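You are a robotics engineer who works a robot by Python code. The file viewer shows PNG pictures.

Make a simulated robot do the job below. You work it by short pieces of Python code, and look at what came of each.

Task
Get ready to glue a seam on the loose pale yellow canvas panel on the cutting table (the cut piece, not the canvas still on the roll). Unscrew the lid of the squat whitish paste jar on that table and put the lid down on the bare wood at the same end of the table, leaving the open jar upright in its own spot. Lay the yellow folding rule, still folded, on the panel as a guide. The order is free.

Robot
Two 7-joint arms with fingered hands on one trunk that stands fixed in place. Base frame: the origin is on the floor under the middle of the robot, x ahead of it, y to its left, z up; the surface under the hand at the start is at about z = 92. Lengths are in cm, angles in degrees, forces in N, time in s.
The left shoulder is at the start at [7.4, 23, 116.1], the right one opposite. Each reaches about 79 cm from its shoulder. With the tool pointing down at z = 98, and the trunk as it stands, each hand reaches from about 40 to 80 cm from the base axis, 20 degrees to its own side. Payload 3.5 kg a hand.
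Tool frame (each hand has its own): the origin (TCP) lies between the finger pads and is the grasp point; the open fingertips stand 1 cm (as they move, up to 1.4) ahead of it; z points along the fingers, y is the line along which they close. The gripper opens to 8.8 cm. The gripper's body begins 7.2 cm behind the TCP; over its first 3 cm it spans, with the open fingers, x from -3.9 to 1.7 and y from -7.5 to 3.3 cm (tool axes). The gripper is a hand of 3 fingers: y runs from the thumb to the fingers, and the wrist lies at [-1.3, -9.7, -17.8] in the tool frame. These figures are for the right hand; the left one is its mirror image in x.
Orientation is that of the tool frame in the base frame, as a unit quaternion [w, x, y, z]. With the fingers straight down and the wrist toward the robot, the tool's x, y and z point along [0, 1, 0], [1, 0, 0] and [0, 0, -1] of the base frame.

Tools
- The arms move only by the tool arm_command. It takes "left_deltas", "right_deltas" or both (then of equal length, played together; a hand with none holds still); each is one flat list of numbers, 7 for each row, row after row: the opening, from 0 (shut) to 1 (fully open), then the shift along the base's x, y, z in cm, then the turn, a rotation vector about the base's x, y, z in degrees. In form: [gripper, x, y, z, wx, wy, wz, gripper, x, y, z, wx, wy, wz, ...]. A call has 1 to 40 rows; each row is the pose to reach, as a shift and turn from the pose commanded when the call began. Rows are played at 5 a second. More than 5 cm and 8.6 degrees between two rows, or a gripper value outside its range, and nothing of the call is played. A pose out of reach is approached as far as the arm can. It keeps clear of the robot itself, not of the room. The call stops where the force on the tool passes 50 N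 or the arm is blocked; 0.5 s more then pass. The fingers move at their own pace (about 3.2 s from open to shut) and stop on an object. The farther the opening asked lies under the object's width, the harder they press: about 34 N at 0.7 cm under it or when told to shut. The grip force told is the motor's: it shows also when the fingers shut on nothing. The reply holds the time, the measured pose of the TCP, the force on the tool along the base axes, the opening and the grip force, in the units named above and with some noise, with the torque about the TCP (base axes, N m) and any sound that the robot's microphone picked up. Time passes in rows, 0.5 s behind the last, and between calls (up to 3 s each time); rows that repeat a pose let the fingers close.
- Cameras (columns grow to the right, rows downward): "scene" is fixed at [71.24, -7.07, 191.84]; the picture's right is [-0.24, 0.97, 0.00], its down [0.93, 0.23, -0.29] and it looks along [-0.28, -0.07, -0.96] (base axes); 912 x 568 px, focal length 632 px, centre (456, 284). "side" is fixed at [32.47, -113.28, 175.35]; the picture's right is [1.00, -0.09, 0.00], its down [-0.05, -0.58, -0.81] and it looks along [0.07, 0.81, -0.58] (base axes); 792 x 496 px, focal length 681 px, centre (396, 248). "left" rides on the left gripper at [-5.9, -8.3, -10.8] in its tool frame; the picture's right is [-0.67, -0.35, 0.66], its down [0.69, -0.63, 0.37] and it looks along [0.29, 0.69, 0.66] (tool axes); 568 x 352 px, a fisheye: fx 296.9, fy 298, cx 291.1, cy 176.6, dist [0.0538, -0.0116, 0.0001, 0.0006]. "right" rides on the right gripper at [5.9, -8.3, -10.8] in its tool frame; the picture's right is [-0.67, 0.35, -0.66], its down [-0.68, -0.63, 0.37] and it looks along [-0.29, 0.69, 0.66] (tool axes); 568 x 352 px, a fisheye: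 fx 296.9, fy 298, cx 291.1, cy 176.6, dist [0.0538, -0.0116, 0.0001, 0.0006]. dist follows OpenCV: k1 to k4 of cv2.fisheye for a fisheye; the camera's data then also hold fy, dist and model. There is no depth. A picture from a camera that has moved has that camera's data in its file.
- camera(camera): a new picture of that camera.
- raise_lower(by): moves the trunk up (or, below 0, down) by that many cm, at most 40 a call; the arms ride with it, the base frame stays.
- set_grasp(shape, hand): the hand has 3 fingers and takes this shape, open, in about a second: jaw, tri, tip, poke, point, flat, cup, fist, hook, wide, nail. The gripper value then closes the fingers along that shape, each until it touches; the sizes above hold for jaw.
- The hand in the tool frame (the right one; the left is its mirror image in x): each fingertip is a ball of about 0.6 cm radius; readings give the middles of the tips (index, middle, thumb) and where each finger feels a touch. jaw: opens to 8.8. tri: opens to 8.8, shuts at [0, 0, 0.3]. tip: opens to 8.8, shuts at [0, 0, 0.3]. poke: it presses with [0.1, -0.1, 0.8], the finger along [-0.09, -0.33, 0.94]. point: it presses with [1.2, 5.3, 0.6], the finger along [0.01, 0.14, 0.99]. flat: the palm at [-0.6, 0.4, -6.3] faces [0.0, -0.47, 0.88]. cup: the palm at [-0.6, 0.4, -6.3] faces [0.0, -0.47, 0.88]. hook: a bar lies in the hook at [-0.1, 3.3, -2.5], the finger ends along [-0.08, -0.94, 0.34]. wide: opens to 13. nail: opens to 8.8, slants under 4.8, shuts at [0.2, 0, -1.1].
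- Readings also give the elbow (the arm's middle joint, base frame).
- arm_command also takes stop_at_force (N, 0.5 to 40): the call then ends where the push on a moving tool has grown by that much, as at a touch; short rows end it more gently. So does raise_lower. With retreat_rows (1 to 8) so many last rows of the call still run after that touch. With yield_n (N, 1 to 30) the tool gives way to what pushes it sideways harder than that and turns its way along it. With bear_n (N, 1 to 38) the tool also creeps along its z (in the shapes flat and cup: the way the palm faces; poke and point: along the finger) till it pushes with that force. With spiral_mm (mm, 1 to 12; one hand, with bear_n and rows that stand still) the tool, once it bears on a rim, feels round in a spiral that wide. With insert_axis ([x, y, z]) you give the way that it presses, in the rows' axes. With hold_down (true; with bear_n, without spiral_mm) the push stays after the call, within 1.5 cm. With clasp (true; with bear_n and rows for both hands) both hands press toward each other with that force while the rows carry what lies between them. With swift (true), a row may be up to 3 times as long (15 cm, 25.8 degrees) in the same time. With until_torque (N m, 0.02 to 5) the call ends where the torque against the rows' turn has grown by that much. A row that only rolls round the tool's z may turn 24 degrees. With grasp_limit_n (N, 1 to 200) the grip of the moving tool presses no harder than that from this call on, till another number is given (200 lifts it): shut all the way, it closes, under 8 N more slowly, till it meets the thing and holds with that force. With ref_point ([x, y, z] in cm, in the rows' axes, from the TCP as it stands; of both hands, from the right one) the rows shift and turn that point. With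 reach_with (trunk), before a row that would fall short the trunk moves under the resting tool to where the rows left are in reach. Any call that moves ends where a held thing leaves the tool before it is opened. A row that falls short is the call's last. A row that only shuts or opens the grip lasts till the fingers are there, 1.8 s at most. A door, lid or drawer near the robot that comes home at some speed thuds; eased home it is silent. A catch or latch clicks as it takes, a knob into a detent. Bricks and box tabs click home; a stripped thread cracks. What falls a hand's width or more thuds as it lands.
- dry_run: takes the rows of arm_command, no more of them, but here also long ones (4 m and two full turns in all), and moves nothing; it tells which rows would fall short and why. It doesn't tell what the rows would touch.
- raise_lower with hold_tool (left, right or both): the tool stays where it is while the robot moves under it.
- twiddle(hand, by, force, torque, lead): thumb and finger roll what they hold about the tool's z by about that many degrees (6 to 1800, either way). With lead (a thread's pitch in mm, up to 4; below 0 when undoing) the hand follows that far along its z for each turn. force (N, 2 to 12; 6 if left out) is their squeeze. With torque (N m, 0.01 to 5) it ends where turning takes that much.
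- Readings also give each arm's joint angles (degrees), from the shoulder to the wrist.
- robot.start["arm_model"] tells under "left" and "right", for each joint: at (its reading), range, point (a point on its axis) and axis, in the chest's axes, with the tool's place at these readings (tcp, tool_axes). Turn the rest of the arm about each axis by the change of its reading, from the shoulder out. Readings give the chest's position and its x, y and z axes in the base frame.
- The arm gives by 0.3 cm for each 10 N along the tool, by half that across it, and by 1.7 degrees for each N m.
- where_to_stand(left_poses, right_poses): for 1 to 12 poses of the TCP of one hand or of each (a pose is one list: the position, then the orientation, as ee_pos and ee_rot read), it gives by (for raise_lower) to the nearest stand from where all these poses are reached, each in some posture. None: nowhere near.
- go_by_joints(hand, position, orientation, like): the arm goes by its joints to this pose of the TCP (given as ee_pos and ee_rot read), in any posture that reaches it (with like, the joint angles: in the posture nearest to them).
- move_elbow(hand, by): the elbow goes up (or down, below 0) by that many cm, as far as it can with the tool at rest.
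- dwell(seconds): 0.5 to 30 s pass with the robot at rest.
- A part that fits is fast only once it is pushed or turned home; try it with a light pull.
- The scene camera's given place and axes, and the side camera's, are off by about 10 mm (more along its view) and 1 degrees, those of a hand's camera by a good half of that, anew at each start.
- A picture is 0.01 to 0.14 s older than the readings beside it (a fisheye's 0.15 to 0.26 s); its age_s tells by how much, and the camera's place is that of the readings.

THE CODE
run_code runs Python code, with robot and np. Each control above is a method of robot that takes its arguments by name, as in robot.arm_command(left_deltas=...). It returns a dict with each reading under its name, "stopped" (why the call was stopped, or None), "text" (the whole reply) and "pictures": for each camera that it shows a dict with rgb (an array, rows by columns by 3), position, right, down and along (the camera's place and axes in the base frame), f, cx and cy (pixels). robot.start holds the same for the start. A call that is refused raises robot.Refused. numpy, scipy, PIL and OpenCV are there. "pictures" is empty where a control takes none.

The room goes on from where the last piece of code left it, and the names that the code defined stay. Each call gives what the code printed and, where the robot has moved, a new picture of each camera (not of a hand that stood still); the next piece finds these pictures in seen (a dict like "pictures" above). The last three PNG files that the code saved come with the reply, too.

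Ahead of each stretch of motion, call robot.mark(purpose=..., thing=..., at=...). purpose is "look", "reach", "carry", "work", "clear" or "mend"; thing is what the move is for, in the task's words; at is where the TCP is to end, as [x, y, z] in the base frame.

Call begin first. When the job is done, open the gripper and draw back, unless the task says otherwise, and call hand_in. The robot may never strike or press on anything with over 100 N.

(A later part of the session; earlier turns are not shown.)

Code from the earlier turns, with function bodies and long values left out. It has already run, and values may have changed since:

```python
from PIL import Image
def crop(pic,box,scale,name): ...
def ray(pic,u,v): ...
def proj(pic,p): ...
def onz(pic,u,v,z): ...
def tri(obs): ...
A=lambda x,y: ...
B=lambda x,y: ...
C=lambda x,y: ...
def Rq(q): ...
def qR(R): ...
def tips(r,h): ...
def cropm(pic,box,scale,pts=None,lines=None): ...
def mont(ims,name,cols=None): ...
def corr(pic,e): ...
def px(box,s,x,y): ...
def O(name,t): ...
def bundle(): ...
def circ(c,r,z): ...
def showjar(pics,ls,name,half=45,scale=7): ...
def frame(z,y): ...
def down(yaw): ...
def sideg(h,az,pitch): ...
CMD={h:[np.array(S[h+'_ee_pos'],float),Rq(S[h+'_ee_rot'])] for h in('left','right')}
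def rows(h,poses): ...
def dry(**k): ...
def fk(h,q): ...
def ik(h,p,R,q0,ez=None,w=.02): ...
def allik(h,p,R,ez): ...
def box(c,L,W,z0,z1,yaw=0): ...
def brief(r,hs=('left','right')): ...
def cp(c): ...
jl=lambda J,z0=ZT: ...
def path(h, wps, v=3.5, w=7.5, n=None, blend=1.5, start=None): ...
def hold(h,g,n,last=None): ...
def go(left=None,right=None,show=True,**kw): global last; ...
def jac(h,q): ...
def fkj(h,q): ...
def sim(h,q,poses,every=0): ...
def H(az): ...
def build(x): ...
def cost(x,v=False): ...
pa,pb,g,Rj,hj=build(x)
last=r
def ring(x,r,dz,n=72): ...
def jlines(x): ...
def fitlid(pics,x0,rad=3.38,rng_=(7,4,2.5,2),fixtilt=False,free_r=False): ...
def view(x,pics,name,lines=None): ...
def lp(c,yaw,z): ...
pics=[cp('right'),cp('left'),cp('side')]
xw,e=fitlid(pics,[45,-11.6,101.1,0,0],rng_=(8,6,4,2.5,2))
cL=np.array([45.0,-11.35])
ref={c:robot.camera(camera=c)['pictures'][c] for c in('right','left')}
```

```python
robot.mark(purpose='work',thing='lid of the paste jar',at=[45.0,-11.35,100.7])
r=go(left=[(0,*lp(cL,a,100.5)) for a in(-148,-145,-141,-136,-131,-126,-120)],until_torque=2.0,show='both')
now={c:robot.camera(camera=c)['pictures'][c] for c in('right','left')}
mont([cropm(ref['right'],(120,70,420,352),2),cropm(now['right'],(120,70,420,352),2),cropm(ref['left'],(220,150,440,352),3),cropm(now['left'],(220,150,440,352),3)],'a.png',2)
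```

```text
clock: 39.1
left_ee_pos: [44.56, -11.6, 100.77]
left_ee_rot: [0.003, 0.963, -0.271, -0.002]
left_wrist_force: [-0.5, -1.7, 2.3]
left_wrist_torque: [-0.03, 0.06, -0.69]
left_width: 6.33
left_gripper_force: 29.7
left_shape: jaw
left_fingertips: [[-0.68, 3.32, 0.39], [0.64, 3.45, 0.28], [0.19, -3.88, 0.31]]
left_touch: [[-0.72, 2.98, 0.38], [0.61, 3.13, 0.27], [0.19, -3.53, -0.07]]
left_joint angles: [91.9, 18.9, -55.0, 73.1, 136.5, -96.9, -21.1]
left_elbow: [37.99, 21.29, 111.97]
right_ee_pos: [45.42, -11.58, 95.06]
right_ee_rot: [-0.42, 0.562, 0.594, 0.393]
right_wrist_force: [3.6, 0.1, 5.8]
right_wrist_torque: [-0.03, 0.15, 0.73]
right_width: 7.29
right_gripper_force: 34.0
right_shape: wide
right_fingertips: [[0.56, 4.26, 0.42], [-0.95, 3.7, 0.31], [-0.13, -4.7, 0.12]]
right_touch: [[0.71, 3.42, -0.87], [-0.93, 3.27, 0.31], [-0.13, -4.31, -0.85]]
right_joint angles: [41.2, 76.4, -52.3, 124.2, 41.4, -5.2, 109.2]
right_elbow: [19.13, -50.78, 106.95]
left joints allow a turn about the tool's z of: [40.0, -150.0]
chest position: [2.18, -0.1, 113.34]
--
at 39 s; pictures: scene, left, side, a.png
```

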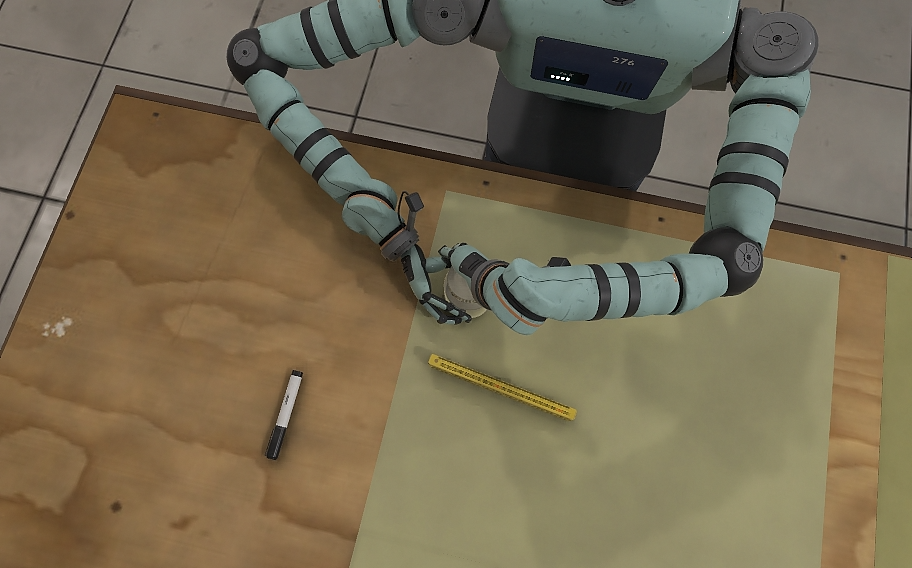

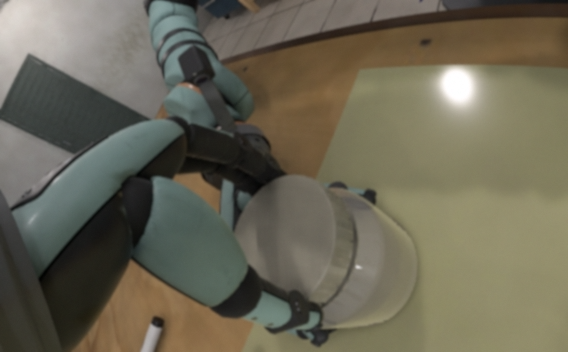

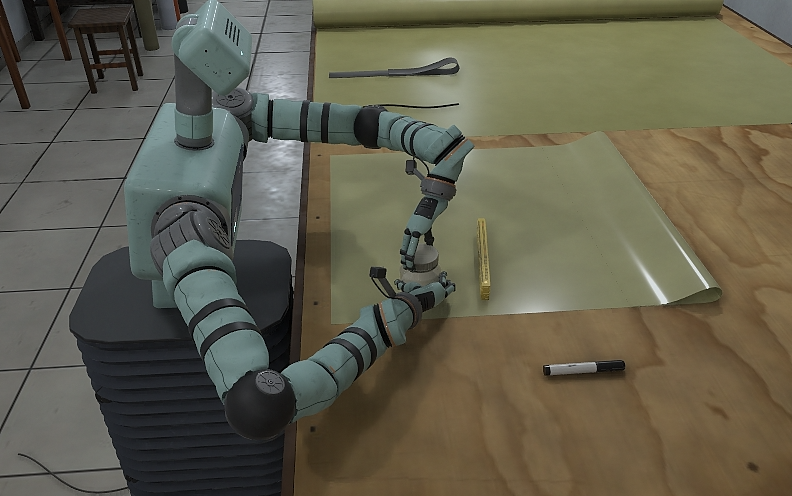

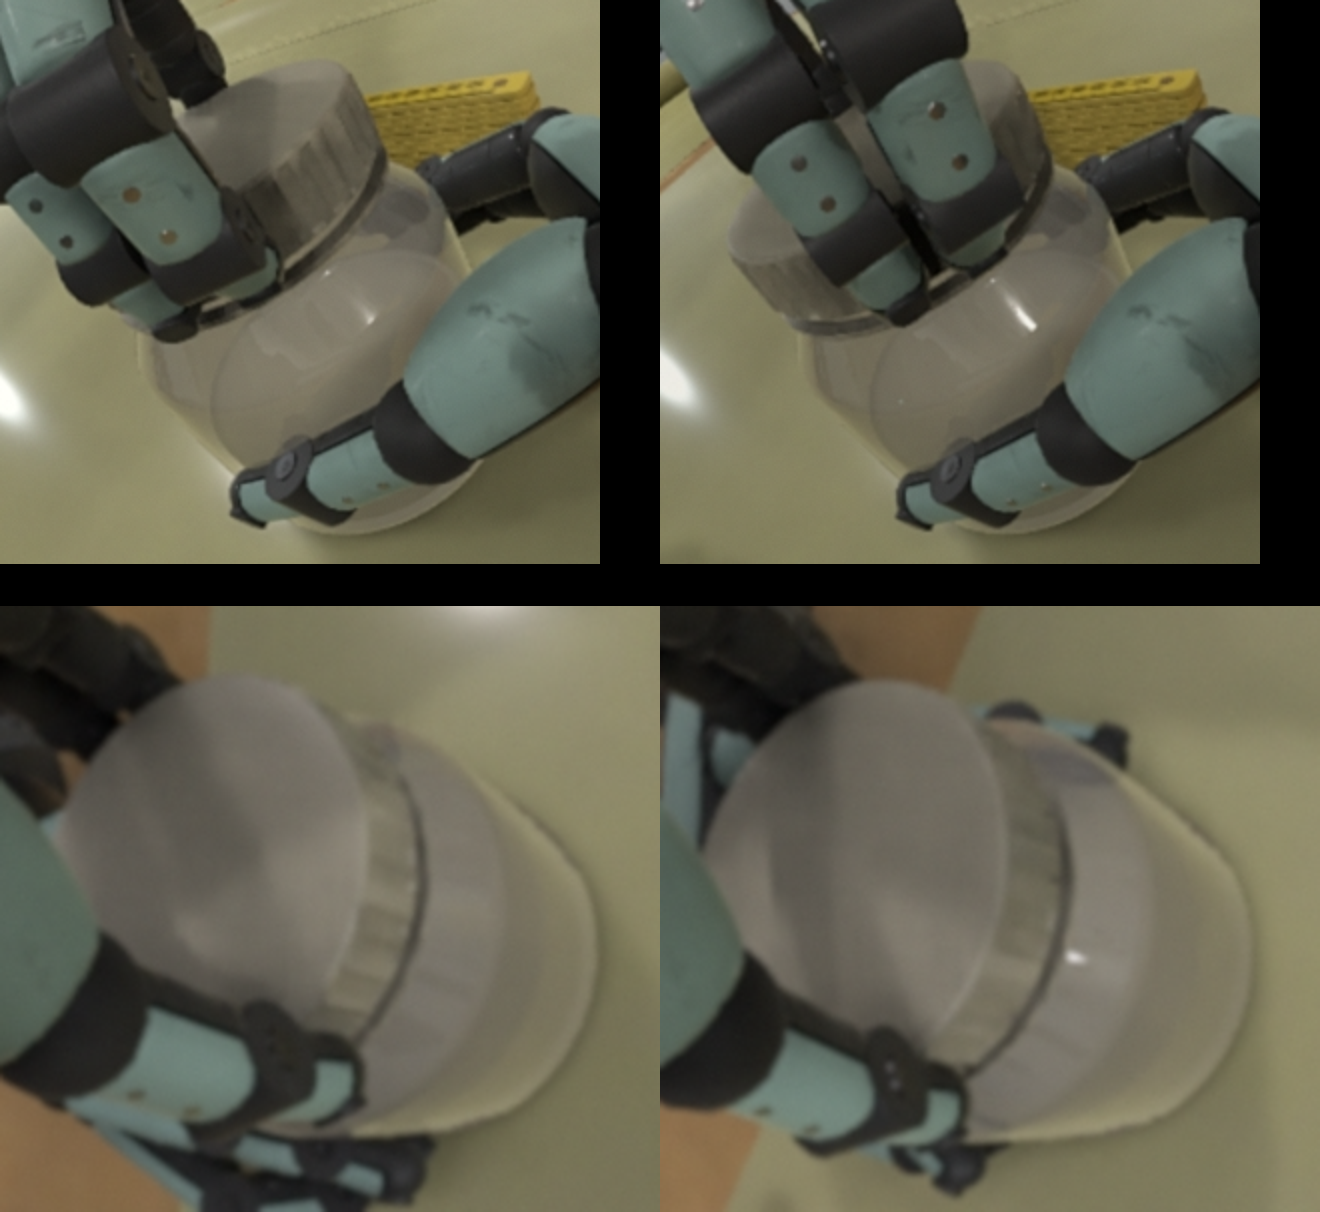

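```python
zf=lambda a:100.5+(a+150)/360*.35
r=go(left=[(0,*lp(cL,a,zf(a))) for a in(-117,-112,-106,-100,-94,-88,-81,-75)],until_torque=1.5,show='both')
now2={c:robot.camera(camera=c)['pictures'][c] for c in('right','left')}
mont([cropm(now['right'],(120,70,420,352),2),cropm(now2['right'],(120,70,420,352),2),cropm(now['left'],(220,150,440,352),3),cropm(now2['left'],(220,150,440,352),3)],'a.png',2)
```

```text
clock: 41.2
left_ee_pos: [44.89, -11.7, 100.61]
left_ee_rot: [0.005, 0.991, 0.133, -0.003]
left_wrist_force: [-0.7, -2.6, 1.1]
left_wrist_torque: [-0.15, -0.04, -0.06]
left_width: 6.22
left_gripper_force: 30.2
left_shape: jaw
left_fingertips: [[-0.45, 3.31, 0.34], [0.99, 3.34, 0.33], [-0.14, -3.91, 0.29]]
left_touch: [[-0.4, 3.08, 0.31], [0.86, 2.98, 0.19], [-0.14, -3.6, -0.13]]
left_joint angles: [95.2, 30.2, -65.0, 96.1, 103.2, -71.4, 31.9]
left_elbow: [38.1, 26.23, 114.67]
right_ee_pos: [45.44, -11.53, 94.96]
right_ee_rot: [-0.411, 0.568, 0.589, 0.402]
right_wrist_force: [-1.1, 1.4, 3.3]
right_wrist_torque: [0.05, 0.0, 0.04]
right_width: 7.29
right_gripper_force: 33.6
right_shape: wide
right_fingertips: [[0.56, 4.26, 0.42], [-0.96, 3.64, 0.25], [0.1, -4.65, 0.22]]
right_touch: [[0.73, 3.41, -1.0], [-0.91, 3.34, 0.29], [0.17, -4.4, -0.85]]
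right_joint angles: [37.7, 74.6, -48.3, 124.9, 40.2, -8.2, 110.3]
right_elbow: [18.77, -50.83, 105.74]
left joints allow a turn about the tool's z of: [90.0, -110.0]
chest position: [2.13, -0.09, 113.29]
--
at 41 s; pictures: scene, left, side, a.png
```

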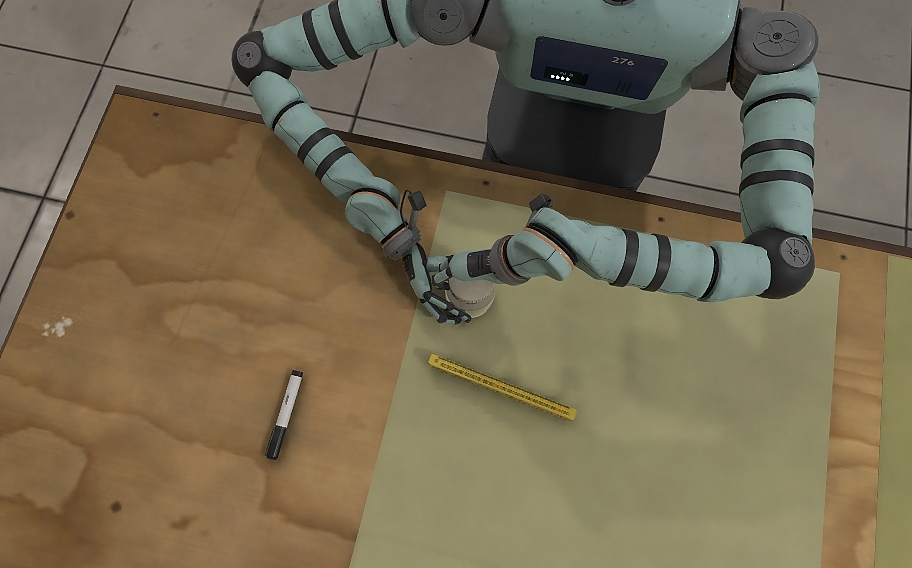

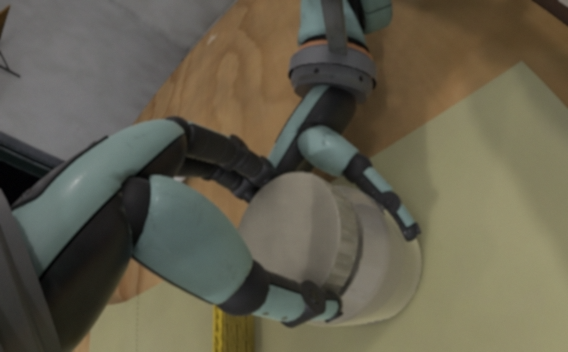

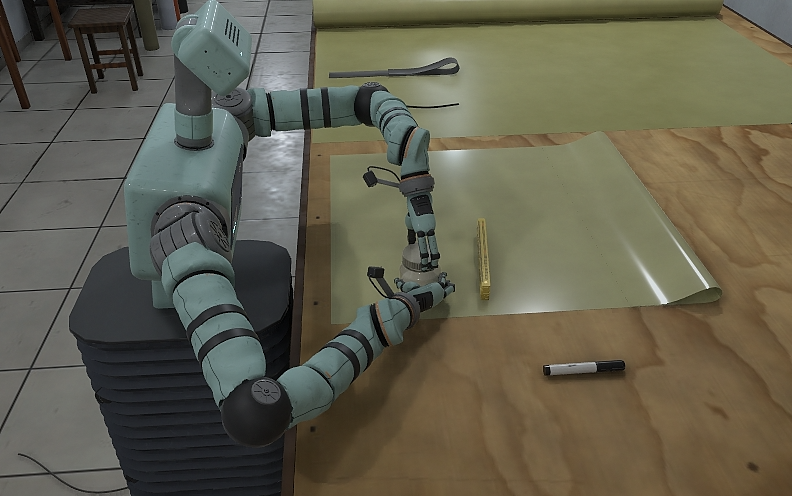

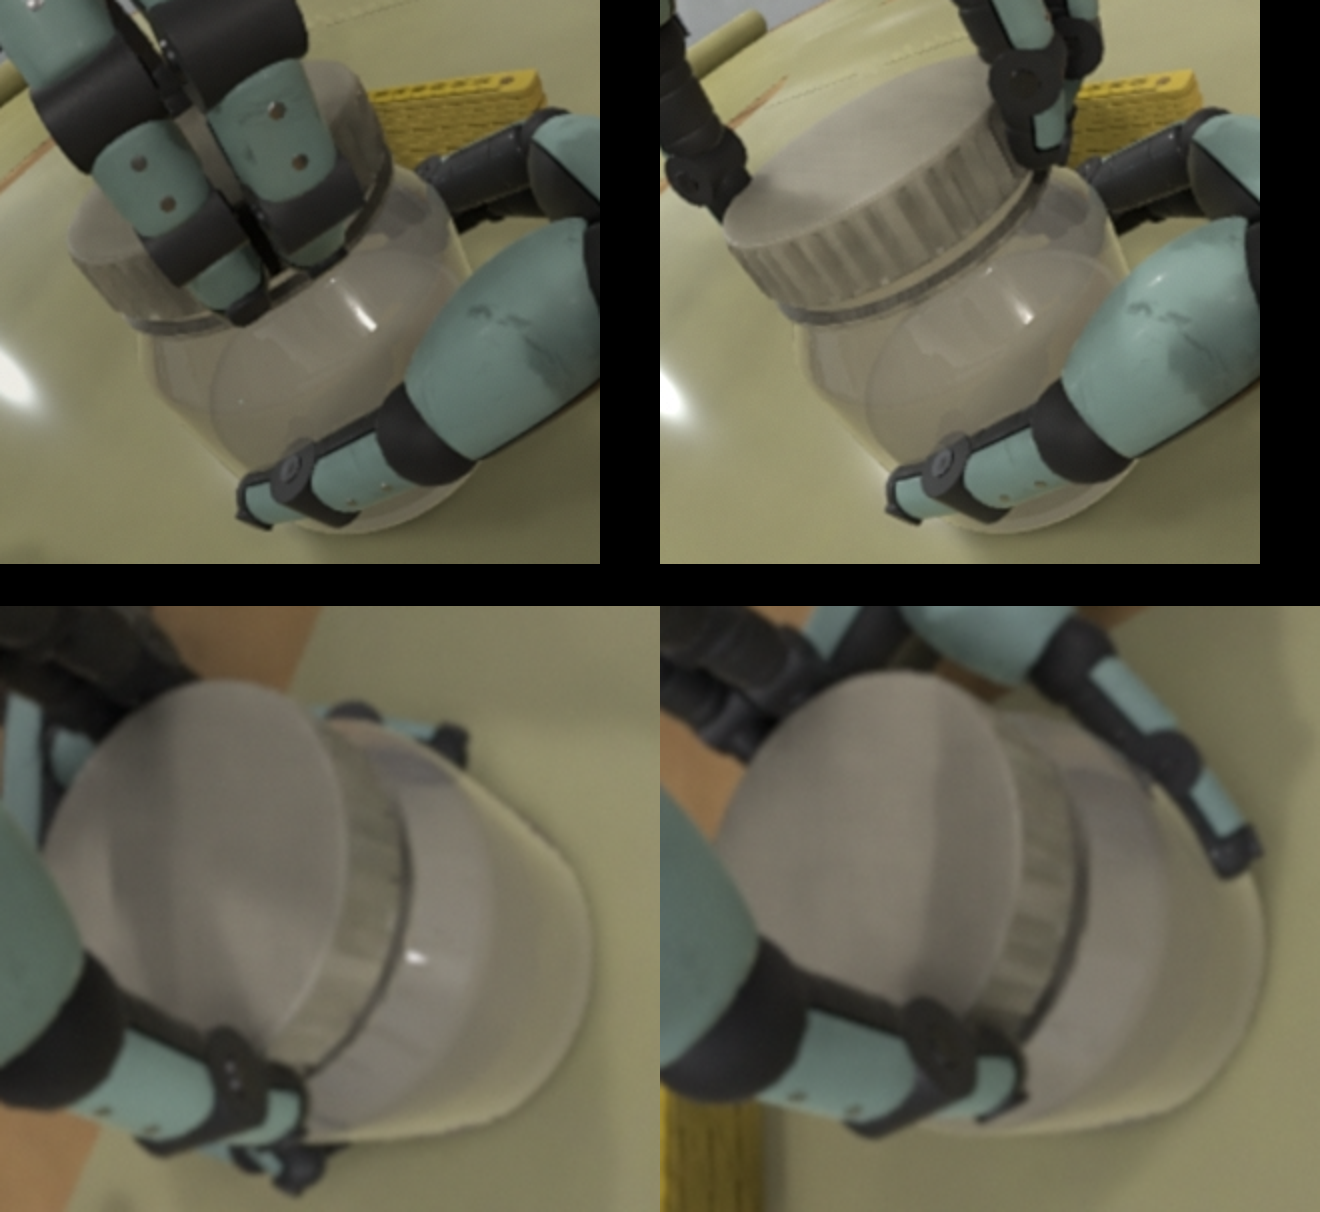

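```python
cL=np.array([45.03,-11.42])
angs=[-71,-63,-55,-47,-39,-31,-23,-15,-7,1,9,17,25,32,36]
pt=[(0,*lp(cL,a,zf(a)+.2*max(0,(a+20)/56))) for a in angs]
t=dry(left=pt); print(t)
if t.startswith('every'):
    r=go(left=pt,until_torque=1.0,show='both')
now3={c:robot.camera(camera=c)['pictures'][c] for c in('right','left')}
mont([cropm(now2['right'],(120,70,420,352),2),cropm(now3['right'],(120,70,420,352),2),cropm(now2['left'],(220,150,440,352),3),cropm(now3['left'],(220,150,440,352),3)],'a.png',2)
```

```text
every row is in reach
left fingertips at the last pose, as now bent (base frame): [[48.2, -9.9, 100.6], [47.3, -8.7, 100.6], [42.1, -13.8, 100.6]]
clock: 44.7
left_ee_pos: [45.14, -11.4, 100.82]
left_ee_rot: [0.001, 0.452, 0.892, 0.001]
left_wrist_force: [2.1, -0.6, -4.9]
left_wrist_torque: [0.02, -0.09, -0.06]
left_width: 6.21
left_gripper_force: 29.9
left_shape: jaw
left_fingertips: [[-0.45, 3.31, 0.34], [0.86, 3.26, 0.36], [0.01, -3.9, 0.35]]
left_touch: [[-0.37, 3.09, 0.4], [0.96, 2.99, 0.35], [0.06, -3.54, -0.11]]
left_joint angles: [131.5, 9.7, -98.1, 80.8, 129.6, -108.9, 164.3]
left_elbow: [32.35, 11.19, 128.45]
right_ee_pos: [45.45, -11.7, 95.09]
right_ee_rot: [-0.413, 0.57, 0.588, 0.399]
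right_wrist_force: [-2.5, 1.4, 4.6]
right_wrist_torque: [-0.04, 0.08, 0.06]
right_width: 7.31
right_gripper_force: 33.9
right_shape: wide
right_fingertips: [[0.64, 4.07, 0.49], [-0.81, 3.73, 0.29], [-0.02, -4.69, 0.13]]
right_touch: [[0.67, 3.35, -1.07], [-0.8, 3.26, 0.36], [-0.04, -4.31, -0.88]]
right_joint angles: [38.0, 74.8, -48.4, 125.1, 40.5, -8.5, 110.5]
right_elbow: [18.93, -51.03, 105.74]
left joints allow a turn about the tool's z of: [200.0, 0.0]
chest position: [2.05, -0.29, 113.27]
--
at 45 s; pictures: scene, left, side, a.png
```

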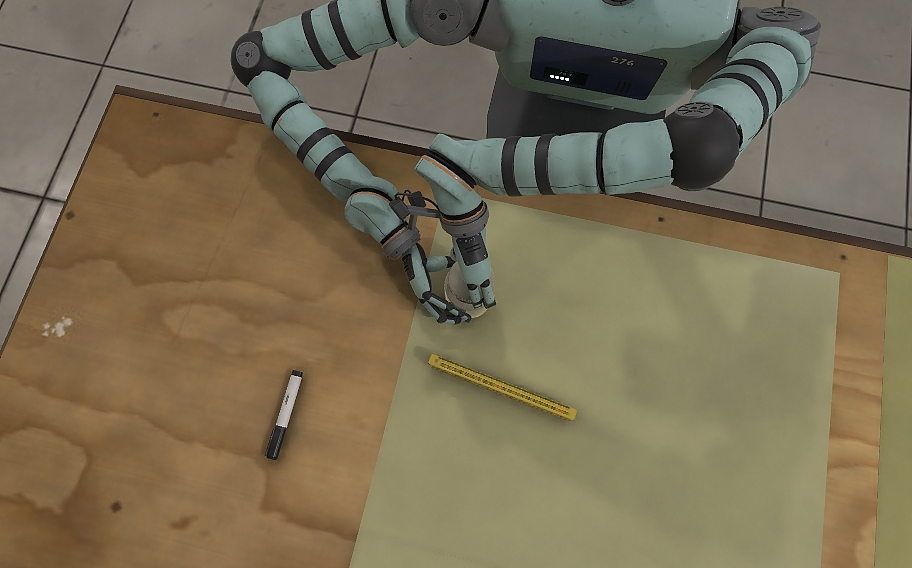

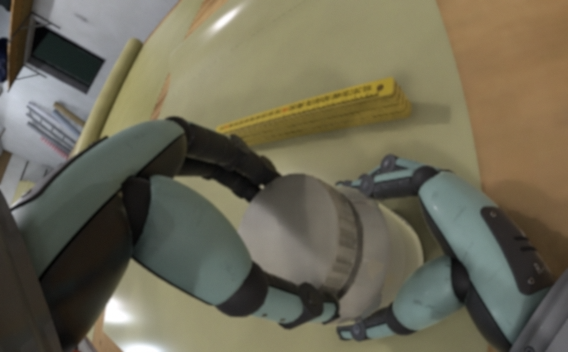

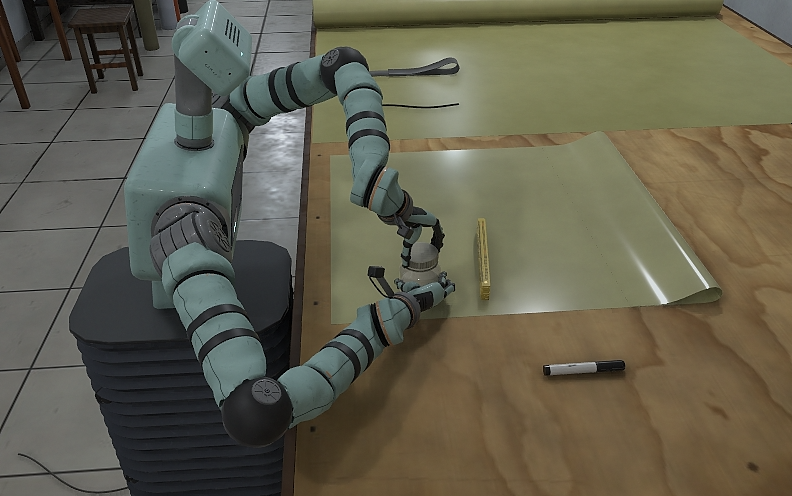

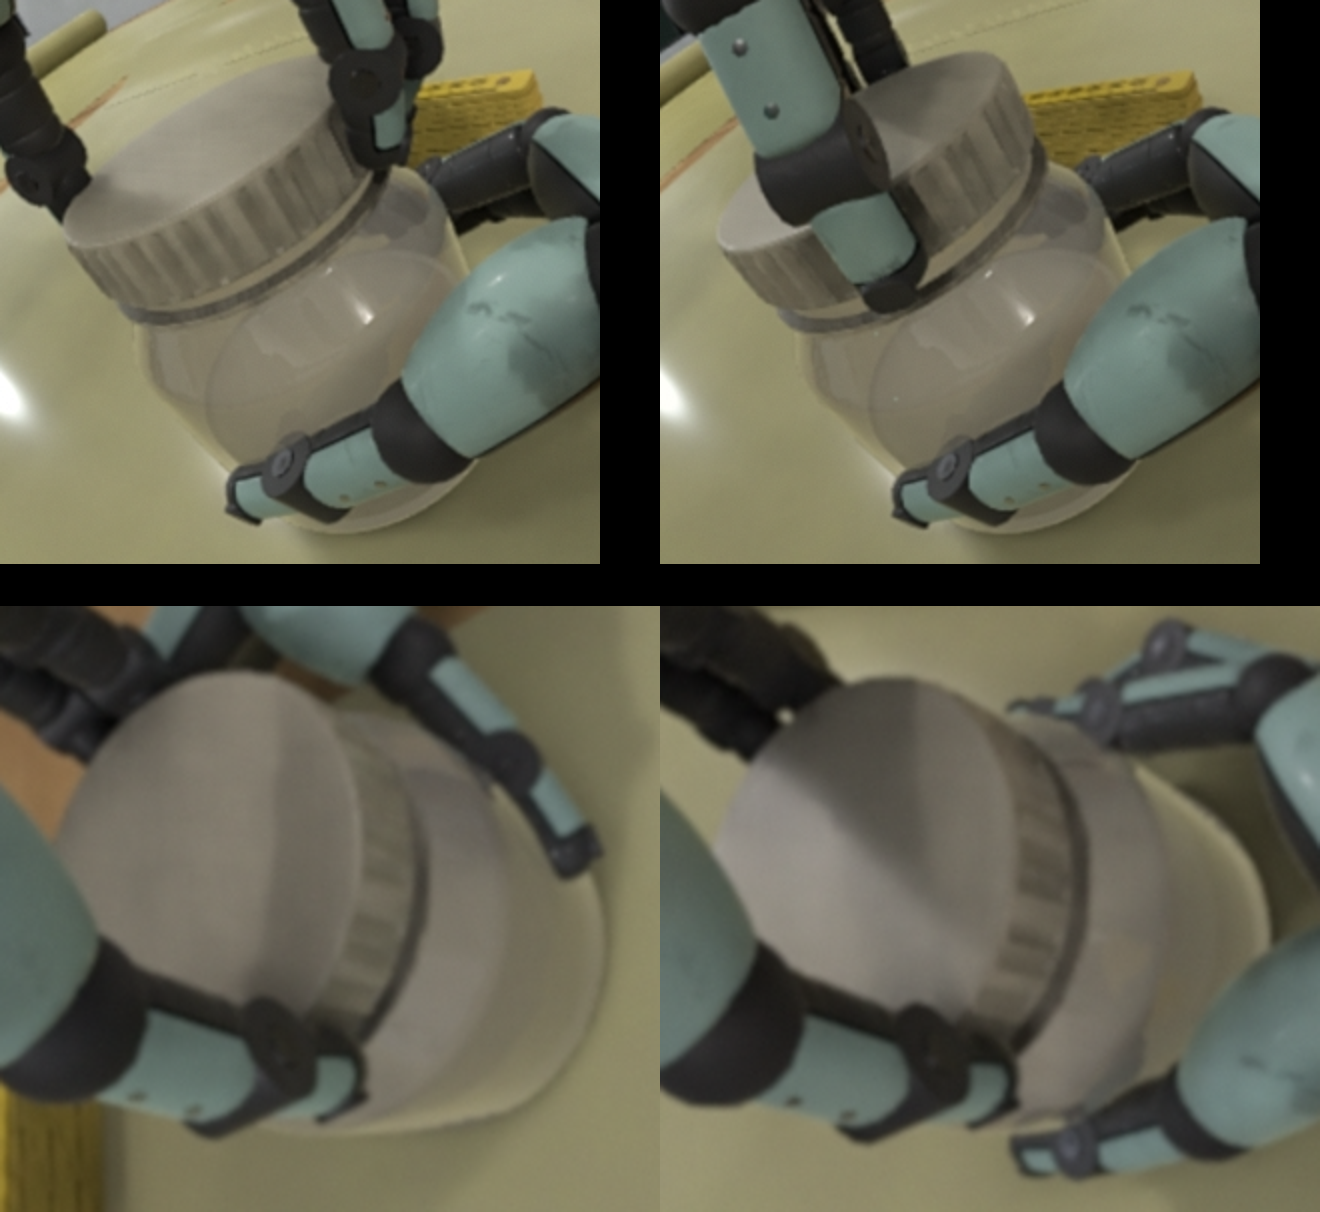

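```python
cL=np.array([45.07,-11.42]); z2=100.68
cc=np.array([*cL,z2+.1])
pk=[(.95,*CMD['left'])]+[(.95,cc,down(31))]+[(.95,cc,down(a)) for a in np.r_[21,np.linspace(8,-133,11),-143]]+[(.9,*lp(cL,-150,z2))]
pk+=hold('left',0,2,pk[-1])
t=dry(left=pk); print(t)
if t.startswith('every'):
    try: r=go(left=pk,show='both')
    except robot.Refused as e: print('refused',e)
```

```text
every row is in reach
left fingertips at the last pose, as now bent (base frame): [[41.6, -12.7, 100.4], [42.3, -14.0, 100.3], [48.1, -9.6, 100.4]]
clock: 51.6
left_ee_pos: [44.85, -11.5, 100.78]
left_ee_rot: [0.001, 0.867, -0.499, -0.001]
left_wrist_force: [1.2, 1.0, -0.5]
left_mean force: [0.12, 0.82, 0.02]
left_wrist_torque: [0.04, 0.01, 0.02]
left_width: 6.27
left_gripper_force: 30.1
left_shape: jaw
left_fingertips: [[-0.57, 3.34, 0.39], [0.94, 3.53, 0.26], [0.05, -3.75, 0.25]]
left_touch: [[-0.46, 3.15, 0.37], [0.92, 3.25, 0.27], [-0.06, -3.38, 0.17]]
left_joint angles: [98.7, 9.9, -57.1, 52.8, 157.0, -121.5, -40.9]
left_elbow: [37.14, 15.64, 113.91]
right_ee_pos: [45.48, -11.75, 95.06]
right_ee_rot: [-0.412, 0.569, 0.589, 0.4]
right_wrist_force: [-0.5, 0.3, 4.1]
right_mean force: [0.08, -0.03, 4.21]
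right_wrist_torque: [0.04, 0.02, 0.01]
right_width: 7.3
right_gripper_force: 34.0
right_shape: wide
right_fingertips: [[0.64, 4.07, 0.49], [-0.91, 3.57, 0.31], [-0.03, -4.71, 0.2]]
right_touch: [[0.68, 3.36, -1.0], [-0.87, 3.33, 0.32], [0.09, -4.33, -0.88]]
right_joint angles: [37.6, 74.8, -48.0, 125.1, 40.3, -8.3, 110.4]
right_elbow: [18.6, -50.76, 106.0]
left joints allow a turn about the tool's z of: [10.0, -180.0]
chest position: [2.09, -0.24, 113.22]
--
at 52 s; pictures: scene, left, side
```

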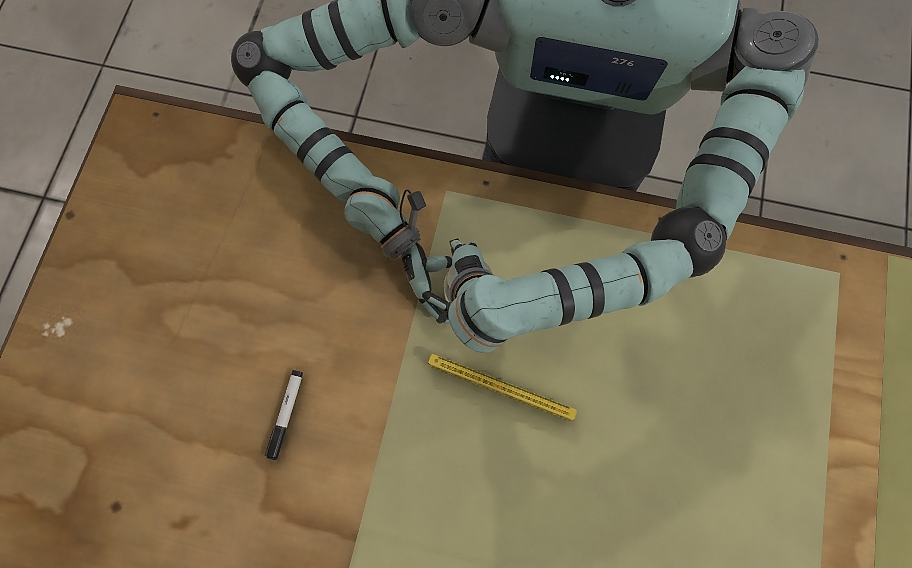

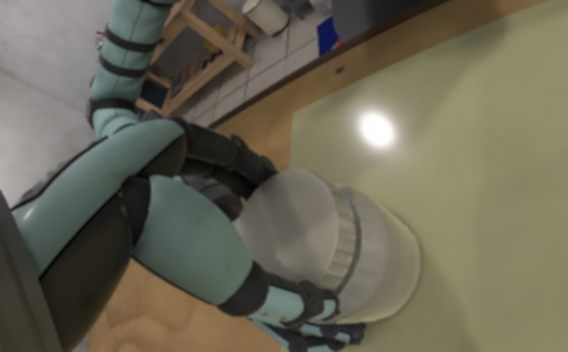

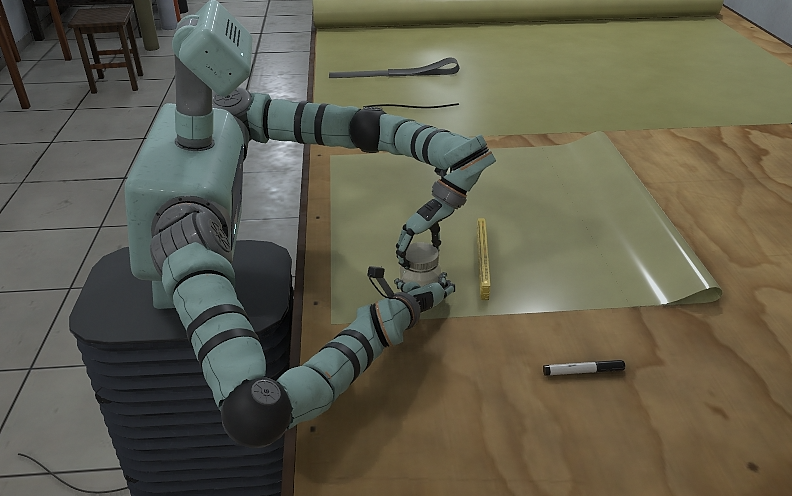

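```python
OFF=np.array([-.1,.1,0]); cL=(CMD['left'][0]-down(-150).apply(OFF))[:2]; print(cL)
zg=lambda a:z2+(a+150)/360*.35+.25*min(1,(a+150)/110)
angs=[-146]+list(np.arange(-139,-34,8.))+[-30]
r=go(left=[(0,*lp(cL,a,zg(a))) for a in angs],until_torque=1.0,show='both')
now4={c:robot.camera(camera=c)['pictures'][c] for c in('right','left')}
mont([cropm(now3['right'],(120,70,420,352),2),cropm(now4['right'],(120,70,420,352),2),cropm(now3['left'],(220,150,440,352),3),cropm(now4['left'],(220,150,440,352),3)],'a.png',2)
```

```text
[ 44.94 -11.5 ]
clock: 55.2
left_ee_pos: [44.86, -11.62, 101.05]
left_ee_rot: [0.001, 0.867, 0.499, -0.001]
left_wrist_force: [0.8, -0.1, -0.2]
left_wrist_torque: [-0.01, -0.03, 0.0]
left_width: 6.08
left_gripper_force: 29.9
left_shape: jaw
left_fingertips: [[-0.57, 3.34, 0.39], [0.88, 3.48, 0.24], [-0.15, -3.84, 0.27]]
left_touch: [[-0.53, 3.17, 0.42], [0.86, 3.08, 0.33], [-0.06, -3.54, 0.05]]
left_joint angles: [110.6, 28.7, -79.3, 103.4, 90.4, -83.4, 99.6]
left_elbow: [37.25, 22.9, 122.1]
right_ee_pos: [45.6, -11.72, 95.07]
right_ee_rot: [-0.412, 0.569, 0.589, 0.4]
right_wrist_force: [-0.2, -0.4, 4.5]
right_wrist_torque: [0.03, 0.07, 0.01]
right_width: 7.3
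right_gripper_force: 34.3
right_shape: wide
right_fingertips: [[0.64, 4.07, 0.49], [-0.84, 3.72, 0.25], [-0.03, -4.71, 0.2]]
right_touch: [[0.68, 3.38, -1.0], [-0.89, 3.28, 0.31], [0.12, -4.23, -0.86]]
right_joint angles: [37.7, 74.8, -48.0, 125.0, 40.3, -8.4, 110.4]
right_elbow: [18.6, -50.76, 106.0]
left joints allow a turn about the tool's z of: [130.0, -60.0]
chest position: [2.05, -0.24, 113.23]
--
at 55 s; pictures: scene, left, side, a.png
```

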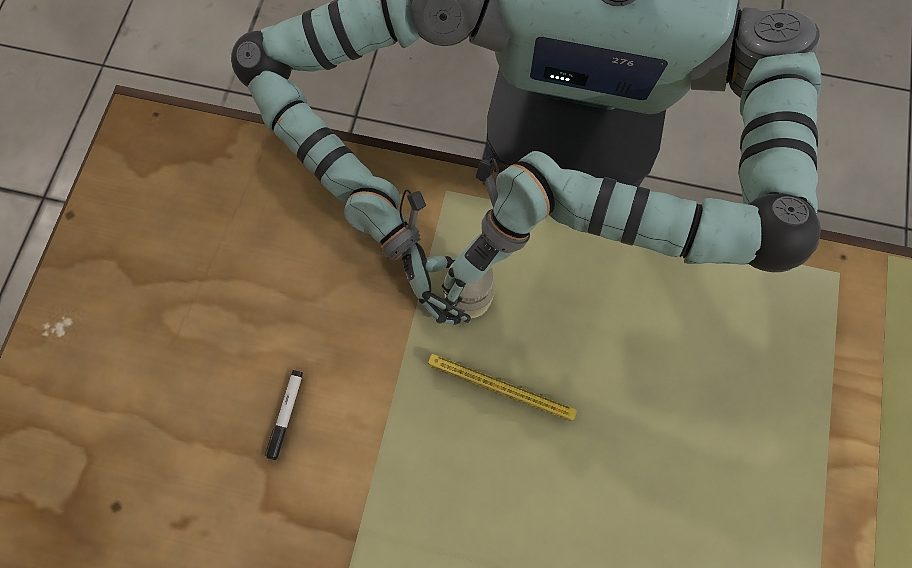

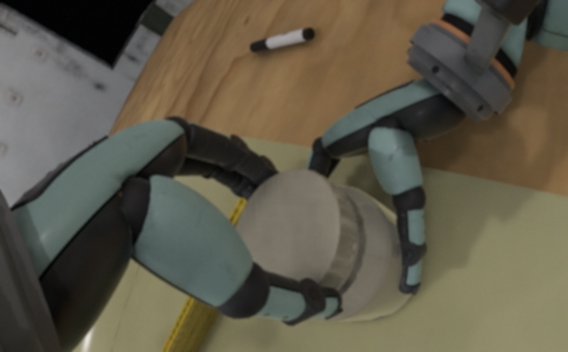

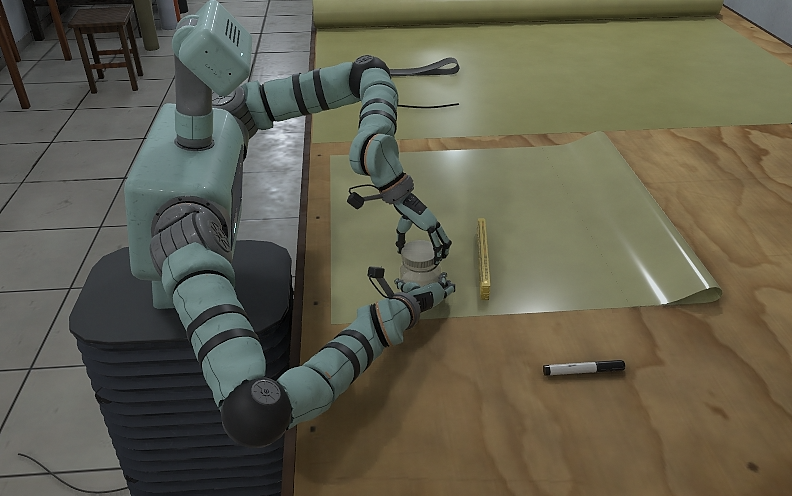

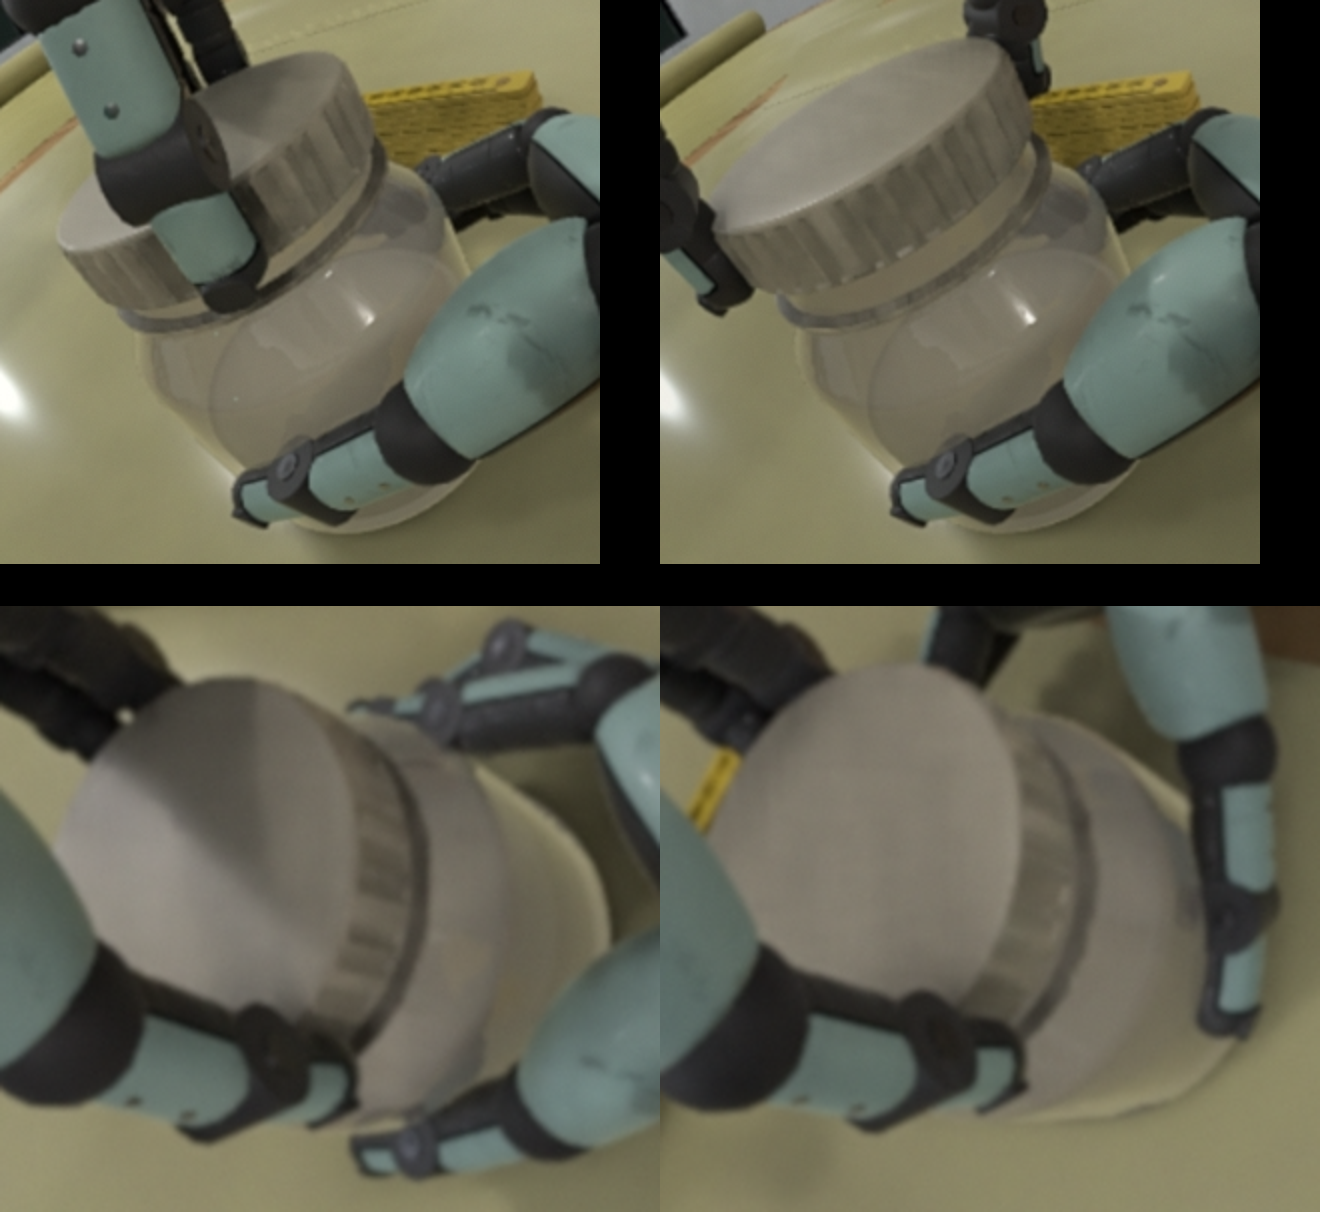

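```python
p0,R0=CMD['left']
for tgt in([43,-31],[42,-30],[42,-29],[40,-30],[41,-28]):
    print(tgt,dry(left=[(0,p0+[0,0,6],R0),(0,tgt+[103],down(-55)),(0,tgt+[92.7],down(-55))])[:130])
robot.mark(purpose='carry',thing='lid of the paste jar',at=[42,-29.5,93.1])
r=go(left=[(0,p0+[0,0,z],R0) for z in(.2,.5,.9,1.4,1.9,2.4,2.9)],stop_at_force=5,show='both')
```

```text
[43, -31] left hand would fall short: row 2, 3 (row 2: the arm would meet the robot's body; short by 2.3 cm and 3.0 degrees; no clear postur
[42, -30] left hand would fall short: row 2, 3 (row 2: the arm would meet the other arm; short by 1.4 cm and 2.0 degrees; no clear posture r
[42, -29] left hand would fall short: row 2, 3 (row 2: the arm would meet the other arm; short by 0.6 cm and 1.0 degrees; no clear posture r
[40, -30] left hand would fall short: row 2, 3 (row 2: the arm would meet the other arm; short by 2.6 cm and 3.0 degrees; no clear posture r
[41, -28] left hand would fall short: row 2, 3 (row 2: the arm would meet the other arm; short by 0.7 cm and 1.0 degrees; the last pose is i
clock: 57.1
left_ee_pos: [44.94, -11.84, 104.12]
left_ee_rot: [0.0, 0.865, 0.502, 0.001]
left_wrist_force: [0.4, -0.5, 0.3]
left_wrist_torque: [-0.03, -0.01, -0.03]
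left_width: 6.04
left_gripper_force: 29.9
left_shape: jaw
left_fingertips: [[-0.57, 3.34, 0.39], [0.85, 3.54, 0.32], [0.05, -3.74, 0.23]]
left_touch: [[-0.52, 3.28, 0.36], [0.95, 3.18, 0.28], [0.11, -3.5, 0.05]]
left_joint angles: [113.7, 29.5, -77.6, 102.0, 95.3, -84.9, 98.3]
left_elbow: [36.78, 23.0, 123.79]
right_ee_pos: [45.61, -11.72, 95.07]
right_ee_rot: [-0.412, 0.569, 0.589, 0.4]
right_wrist_force: [1.0, 0.3, 4.5]
right_wrist_torque: [0.02, 0.02, 0.03]
right_width: 7.3
right_gripper_force: 33.1
right_shape: wide
right_fingertips: [[0.64, 4.07, 0.49], [-0.84, 3.72, 0.25], [-0.03, -4.71, 0.2]]
right_touch: [[0.69, 3.39, -1.01], [-0.88, 3.26, 0.28], [0.06, -4.35, -0.9]]
right_joint angles: [37.7, 74.8, -48.0, 125.0, 40.4, -8.3, 110.4]
right_elbow: [18.6, -50.76, 106.0]
left joints allow a turn about the tool's z of: [130.0, -60.0]
chest position: [2.08, -0.11, 113.29]
--
at 57 s; pictures: scene, left, side
```

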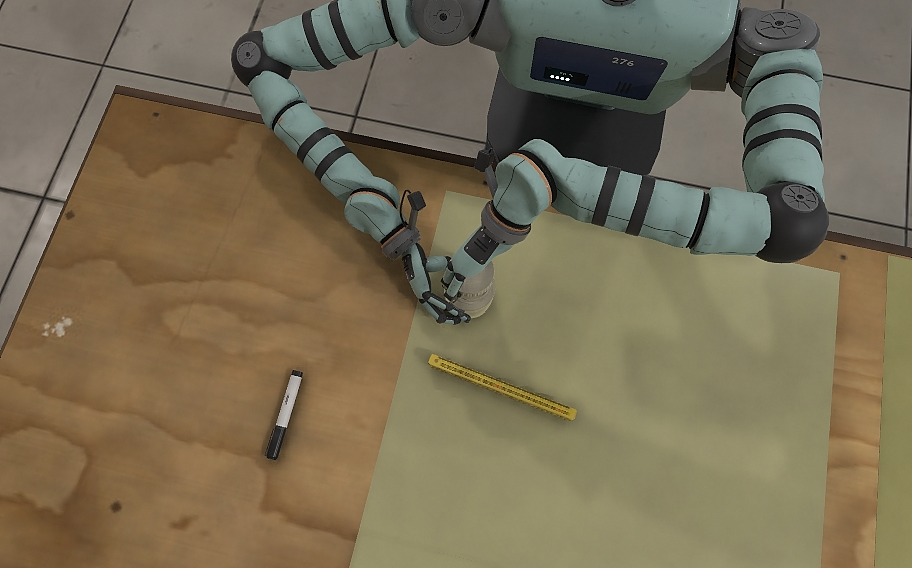

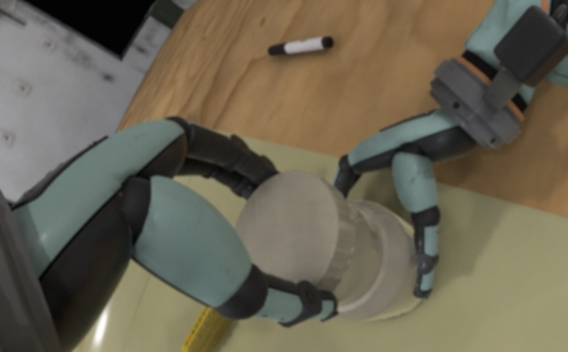

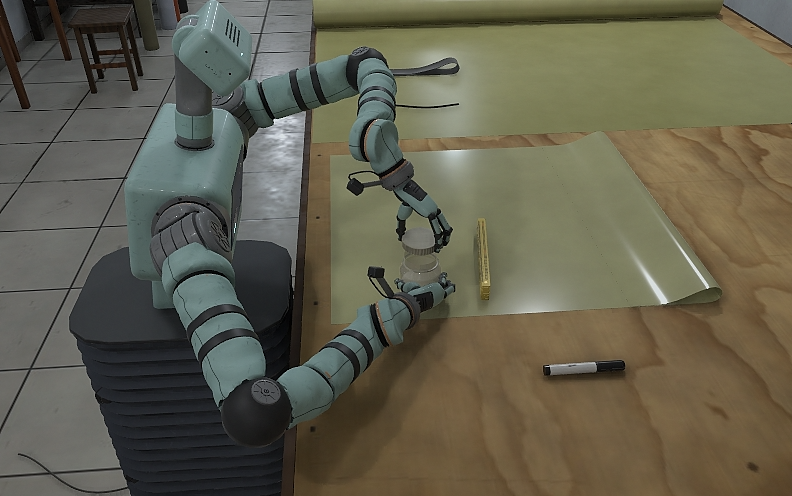

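```python
pr_=robot.camera(camera='right')['pictures']['right']
Image.fromarray(pr_['rgb']).resize((1136,704),Image.BICUBIC).save('a.png')
pR=np.array(last['right_ee_pos']); RR=CMD['right'][1]
jb=np.array([45.03,-11.65,95.07]); rel=RR.inv().apply(jb-pR); print('rel',rel)
gb=np.array([49.98,-45.0,95.0])-Rj.apply(rel); print(gb)
for yaw in(-50,-62,-75):
  for tgt in([44,-29],[42,-30],[43,-28],[40,-30],[46,-27]):
    print(yaw,tgt,dry(left=[(0,CMD['left'][0]+[0,0,3],R0),(0,tgt+[100],down(yaw)),(0,tgt+[92.7],down(yaw))],right=[(0,gb,Rj)]*3)[:120].split('\n')[0])
```

```text
rel [ 0.03 -0.58  0.08]
[ 50.31 -45.48  95.  ]
-50 [44, -29] every row is in reach
-50 [42, -30] left hand would fall short: row 2, 3 (row 2: the arm would meet the robot's body; short by 1.3 cm and 1.0 degrees; no cl
-50 [43, -28] every row is in reach
-50 [40, -30] left hand would fall short: row 2, 3 (row 2: the arm would meet the robot's body; short by 1.0 cm and 1.0 degrees; no cl
-50 [46, -27] every row is in reach
-62 [44, -29] every row is in reach
-62 [42, -30] every row is in reach
-62 [43, -28] every row is in reach
-62 [40, -30] every row is in reach
-62 [46, -27] every row is in reach
-75 [44, -29] every row is in reach
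-75 [42, -30] every row is in reach
-75 [43, -28] every row is in reach
-75 [40, -30] every row is in reach
-75 [46, -27] every row is in reach
at 57 s; pictures: scene, side, a.png
```

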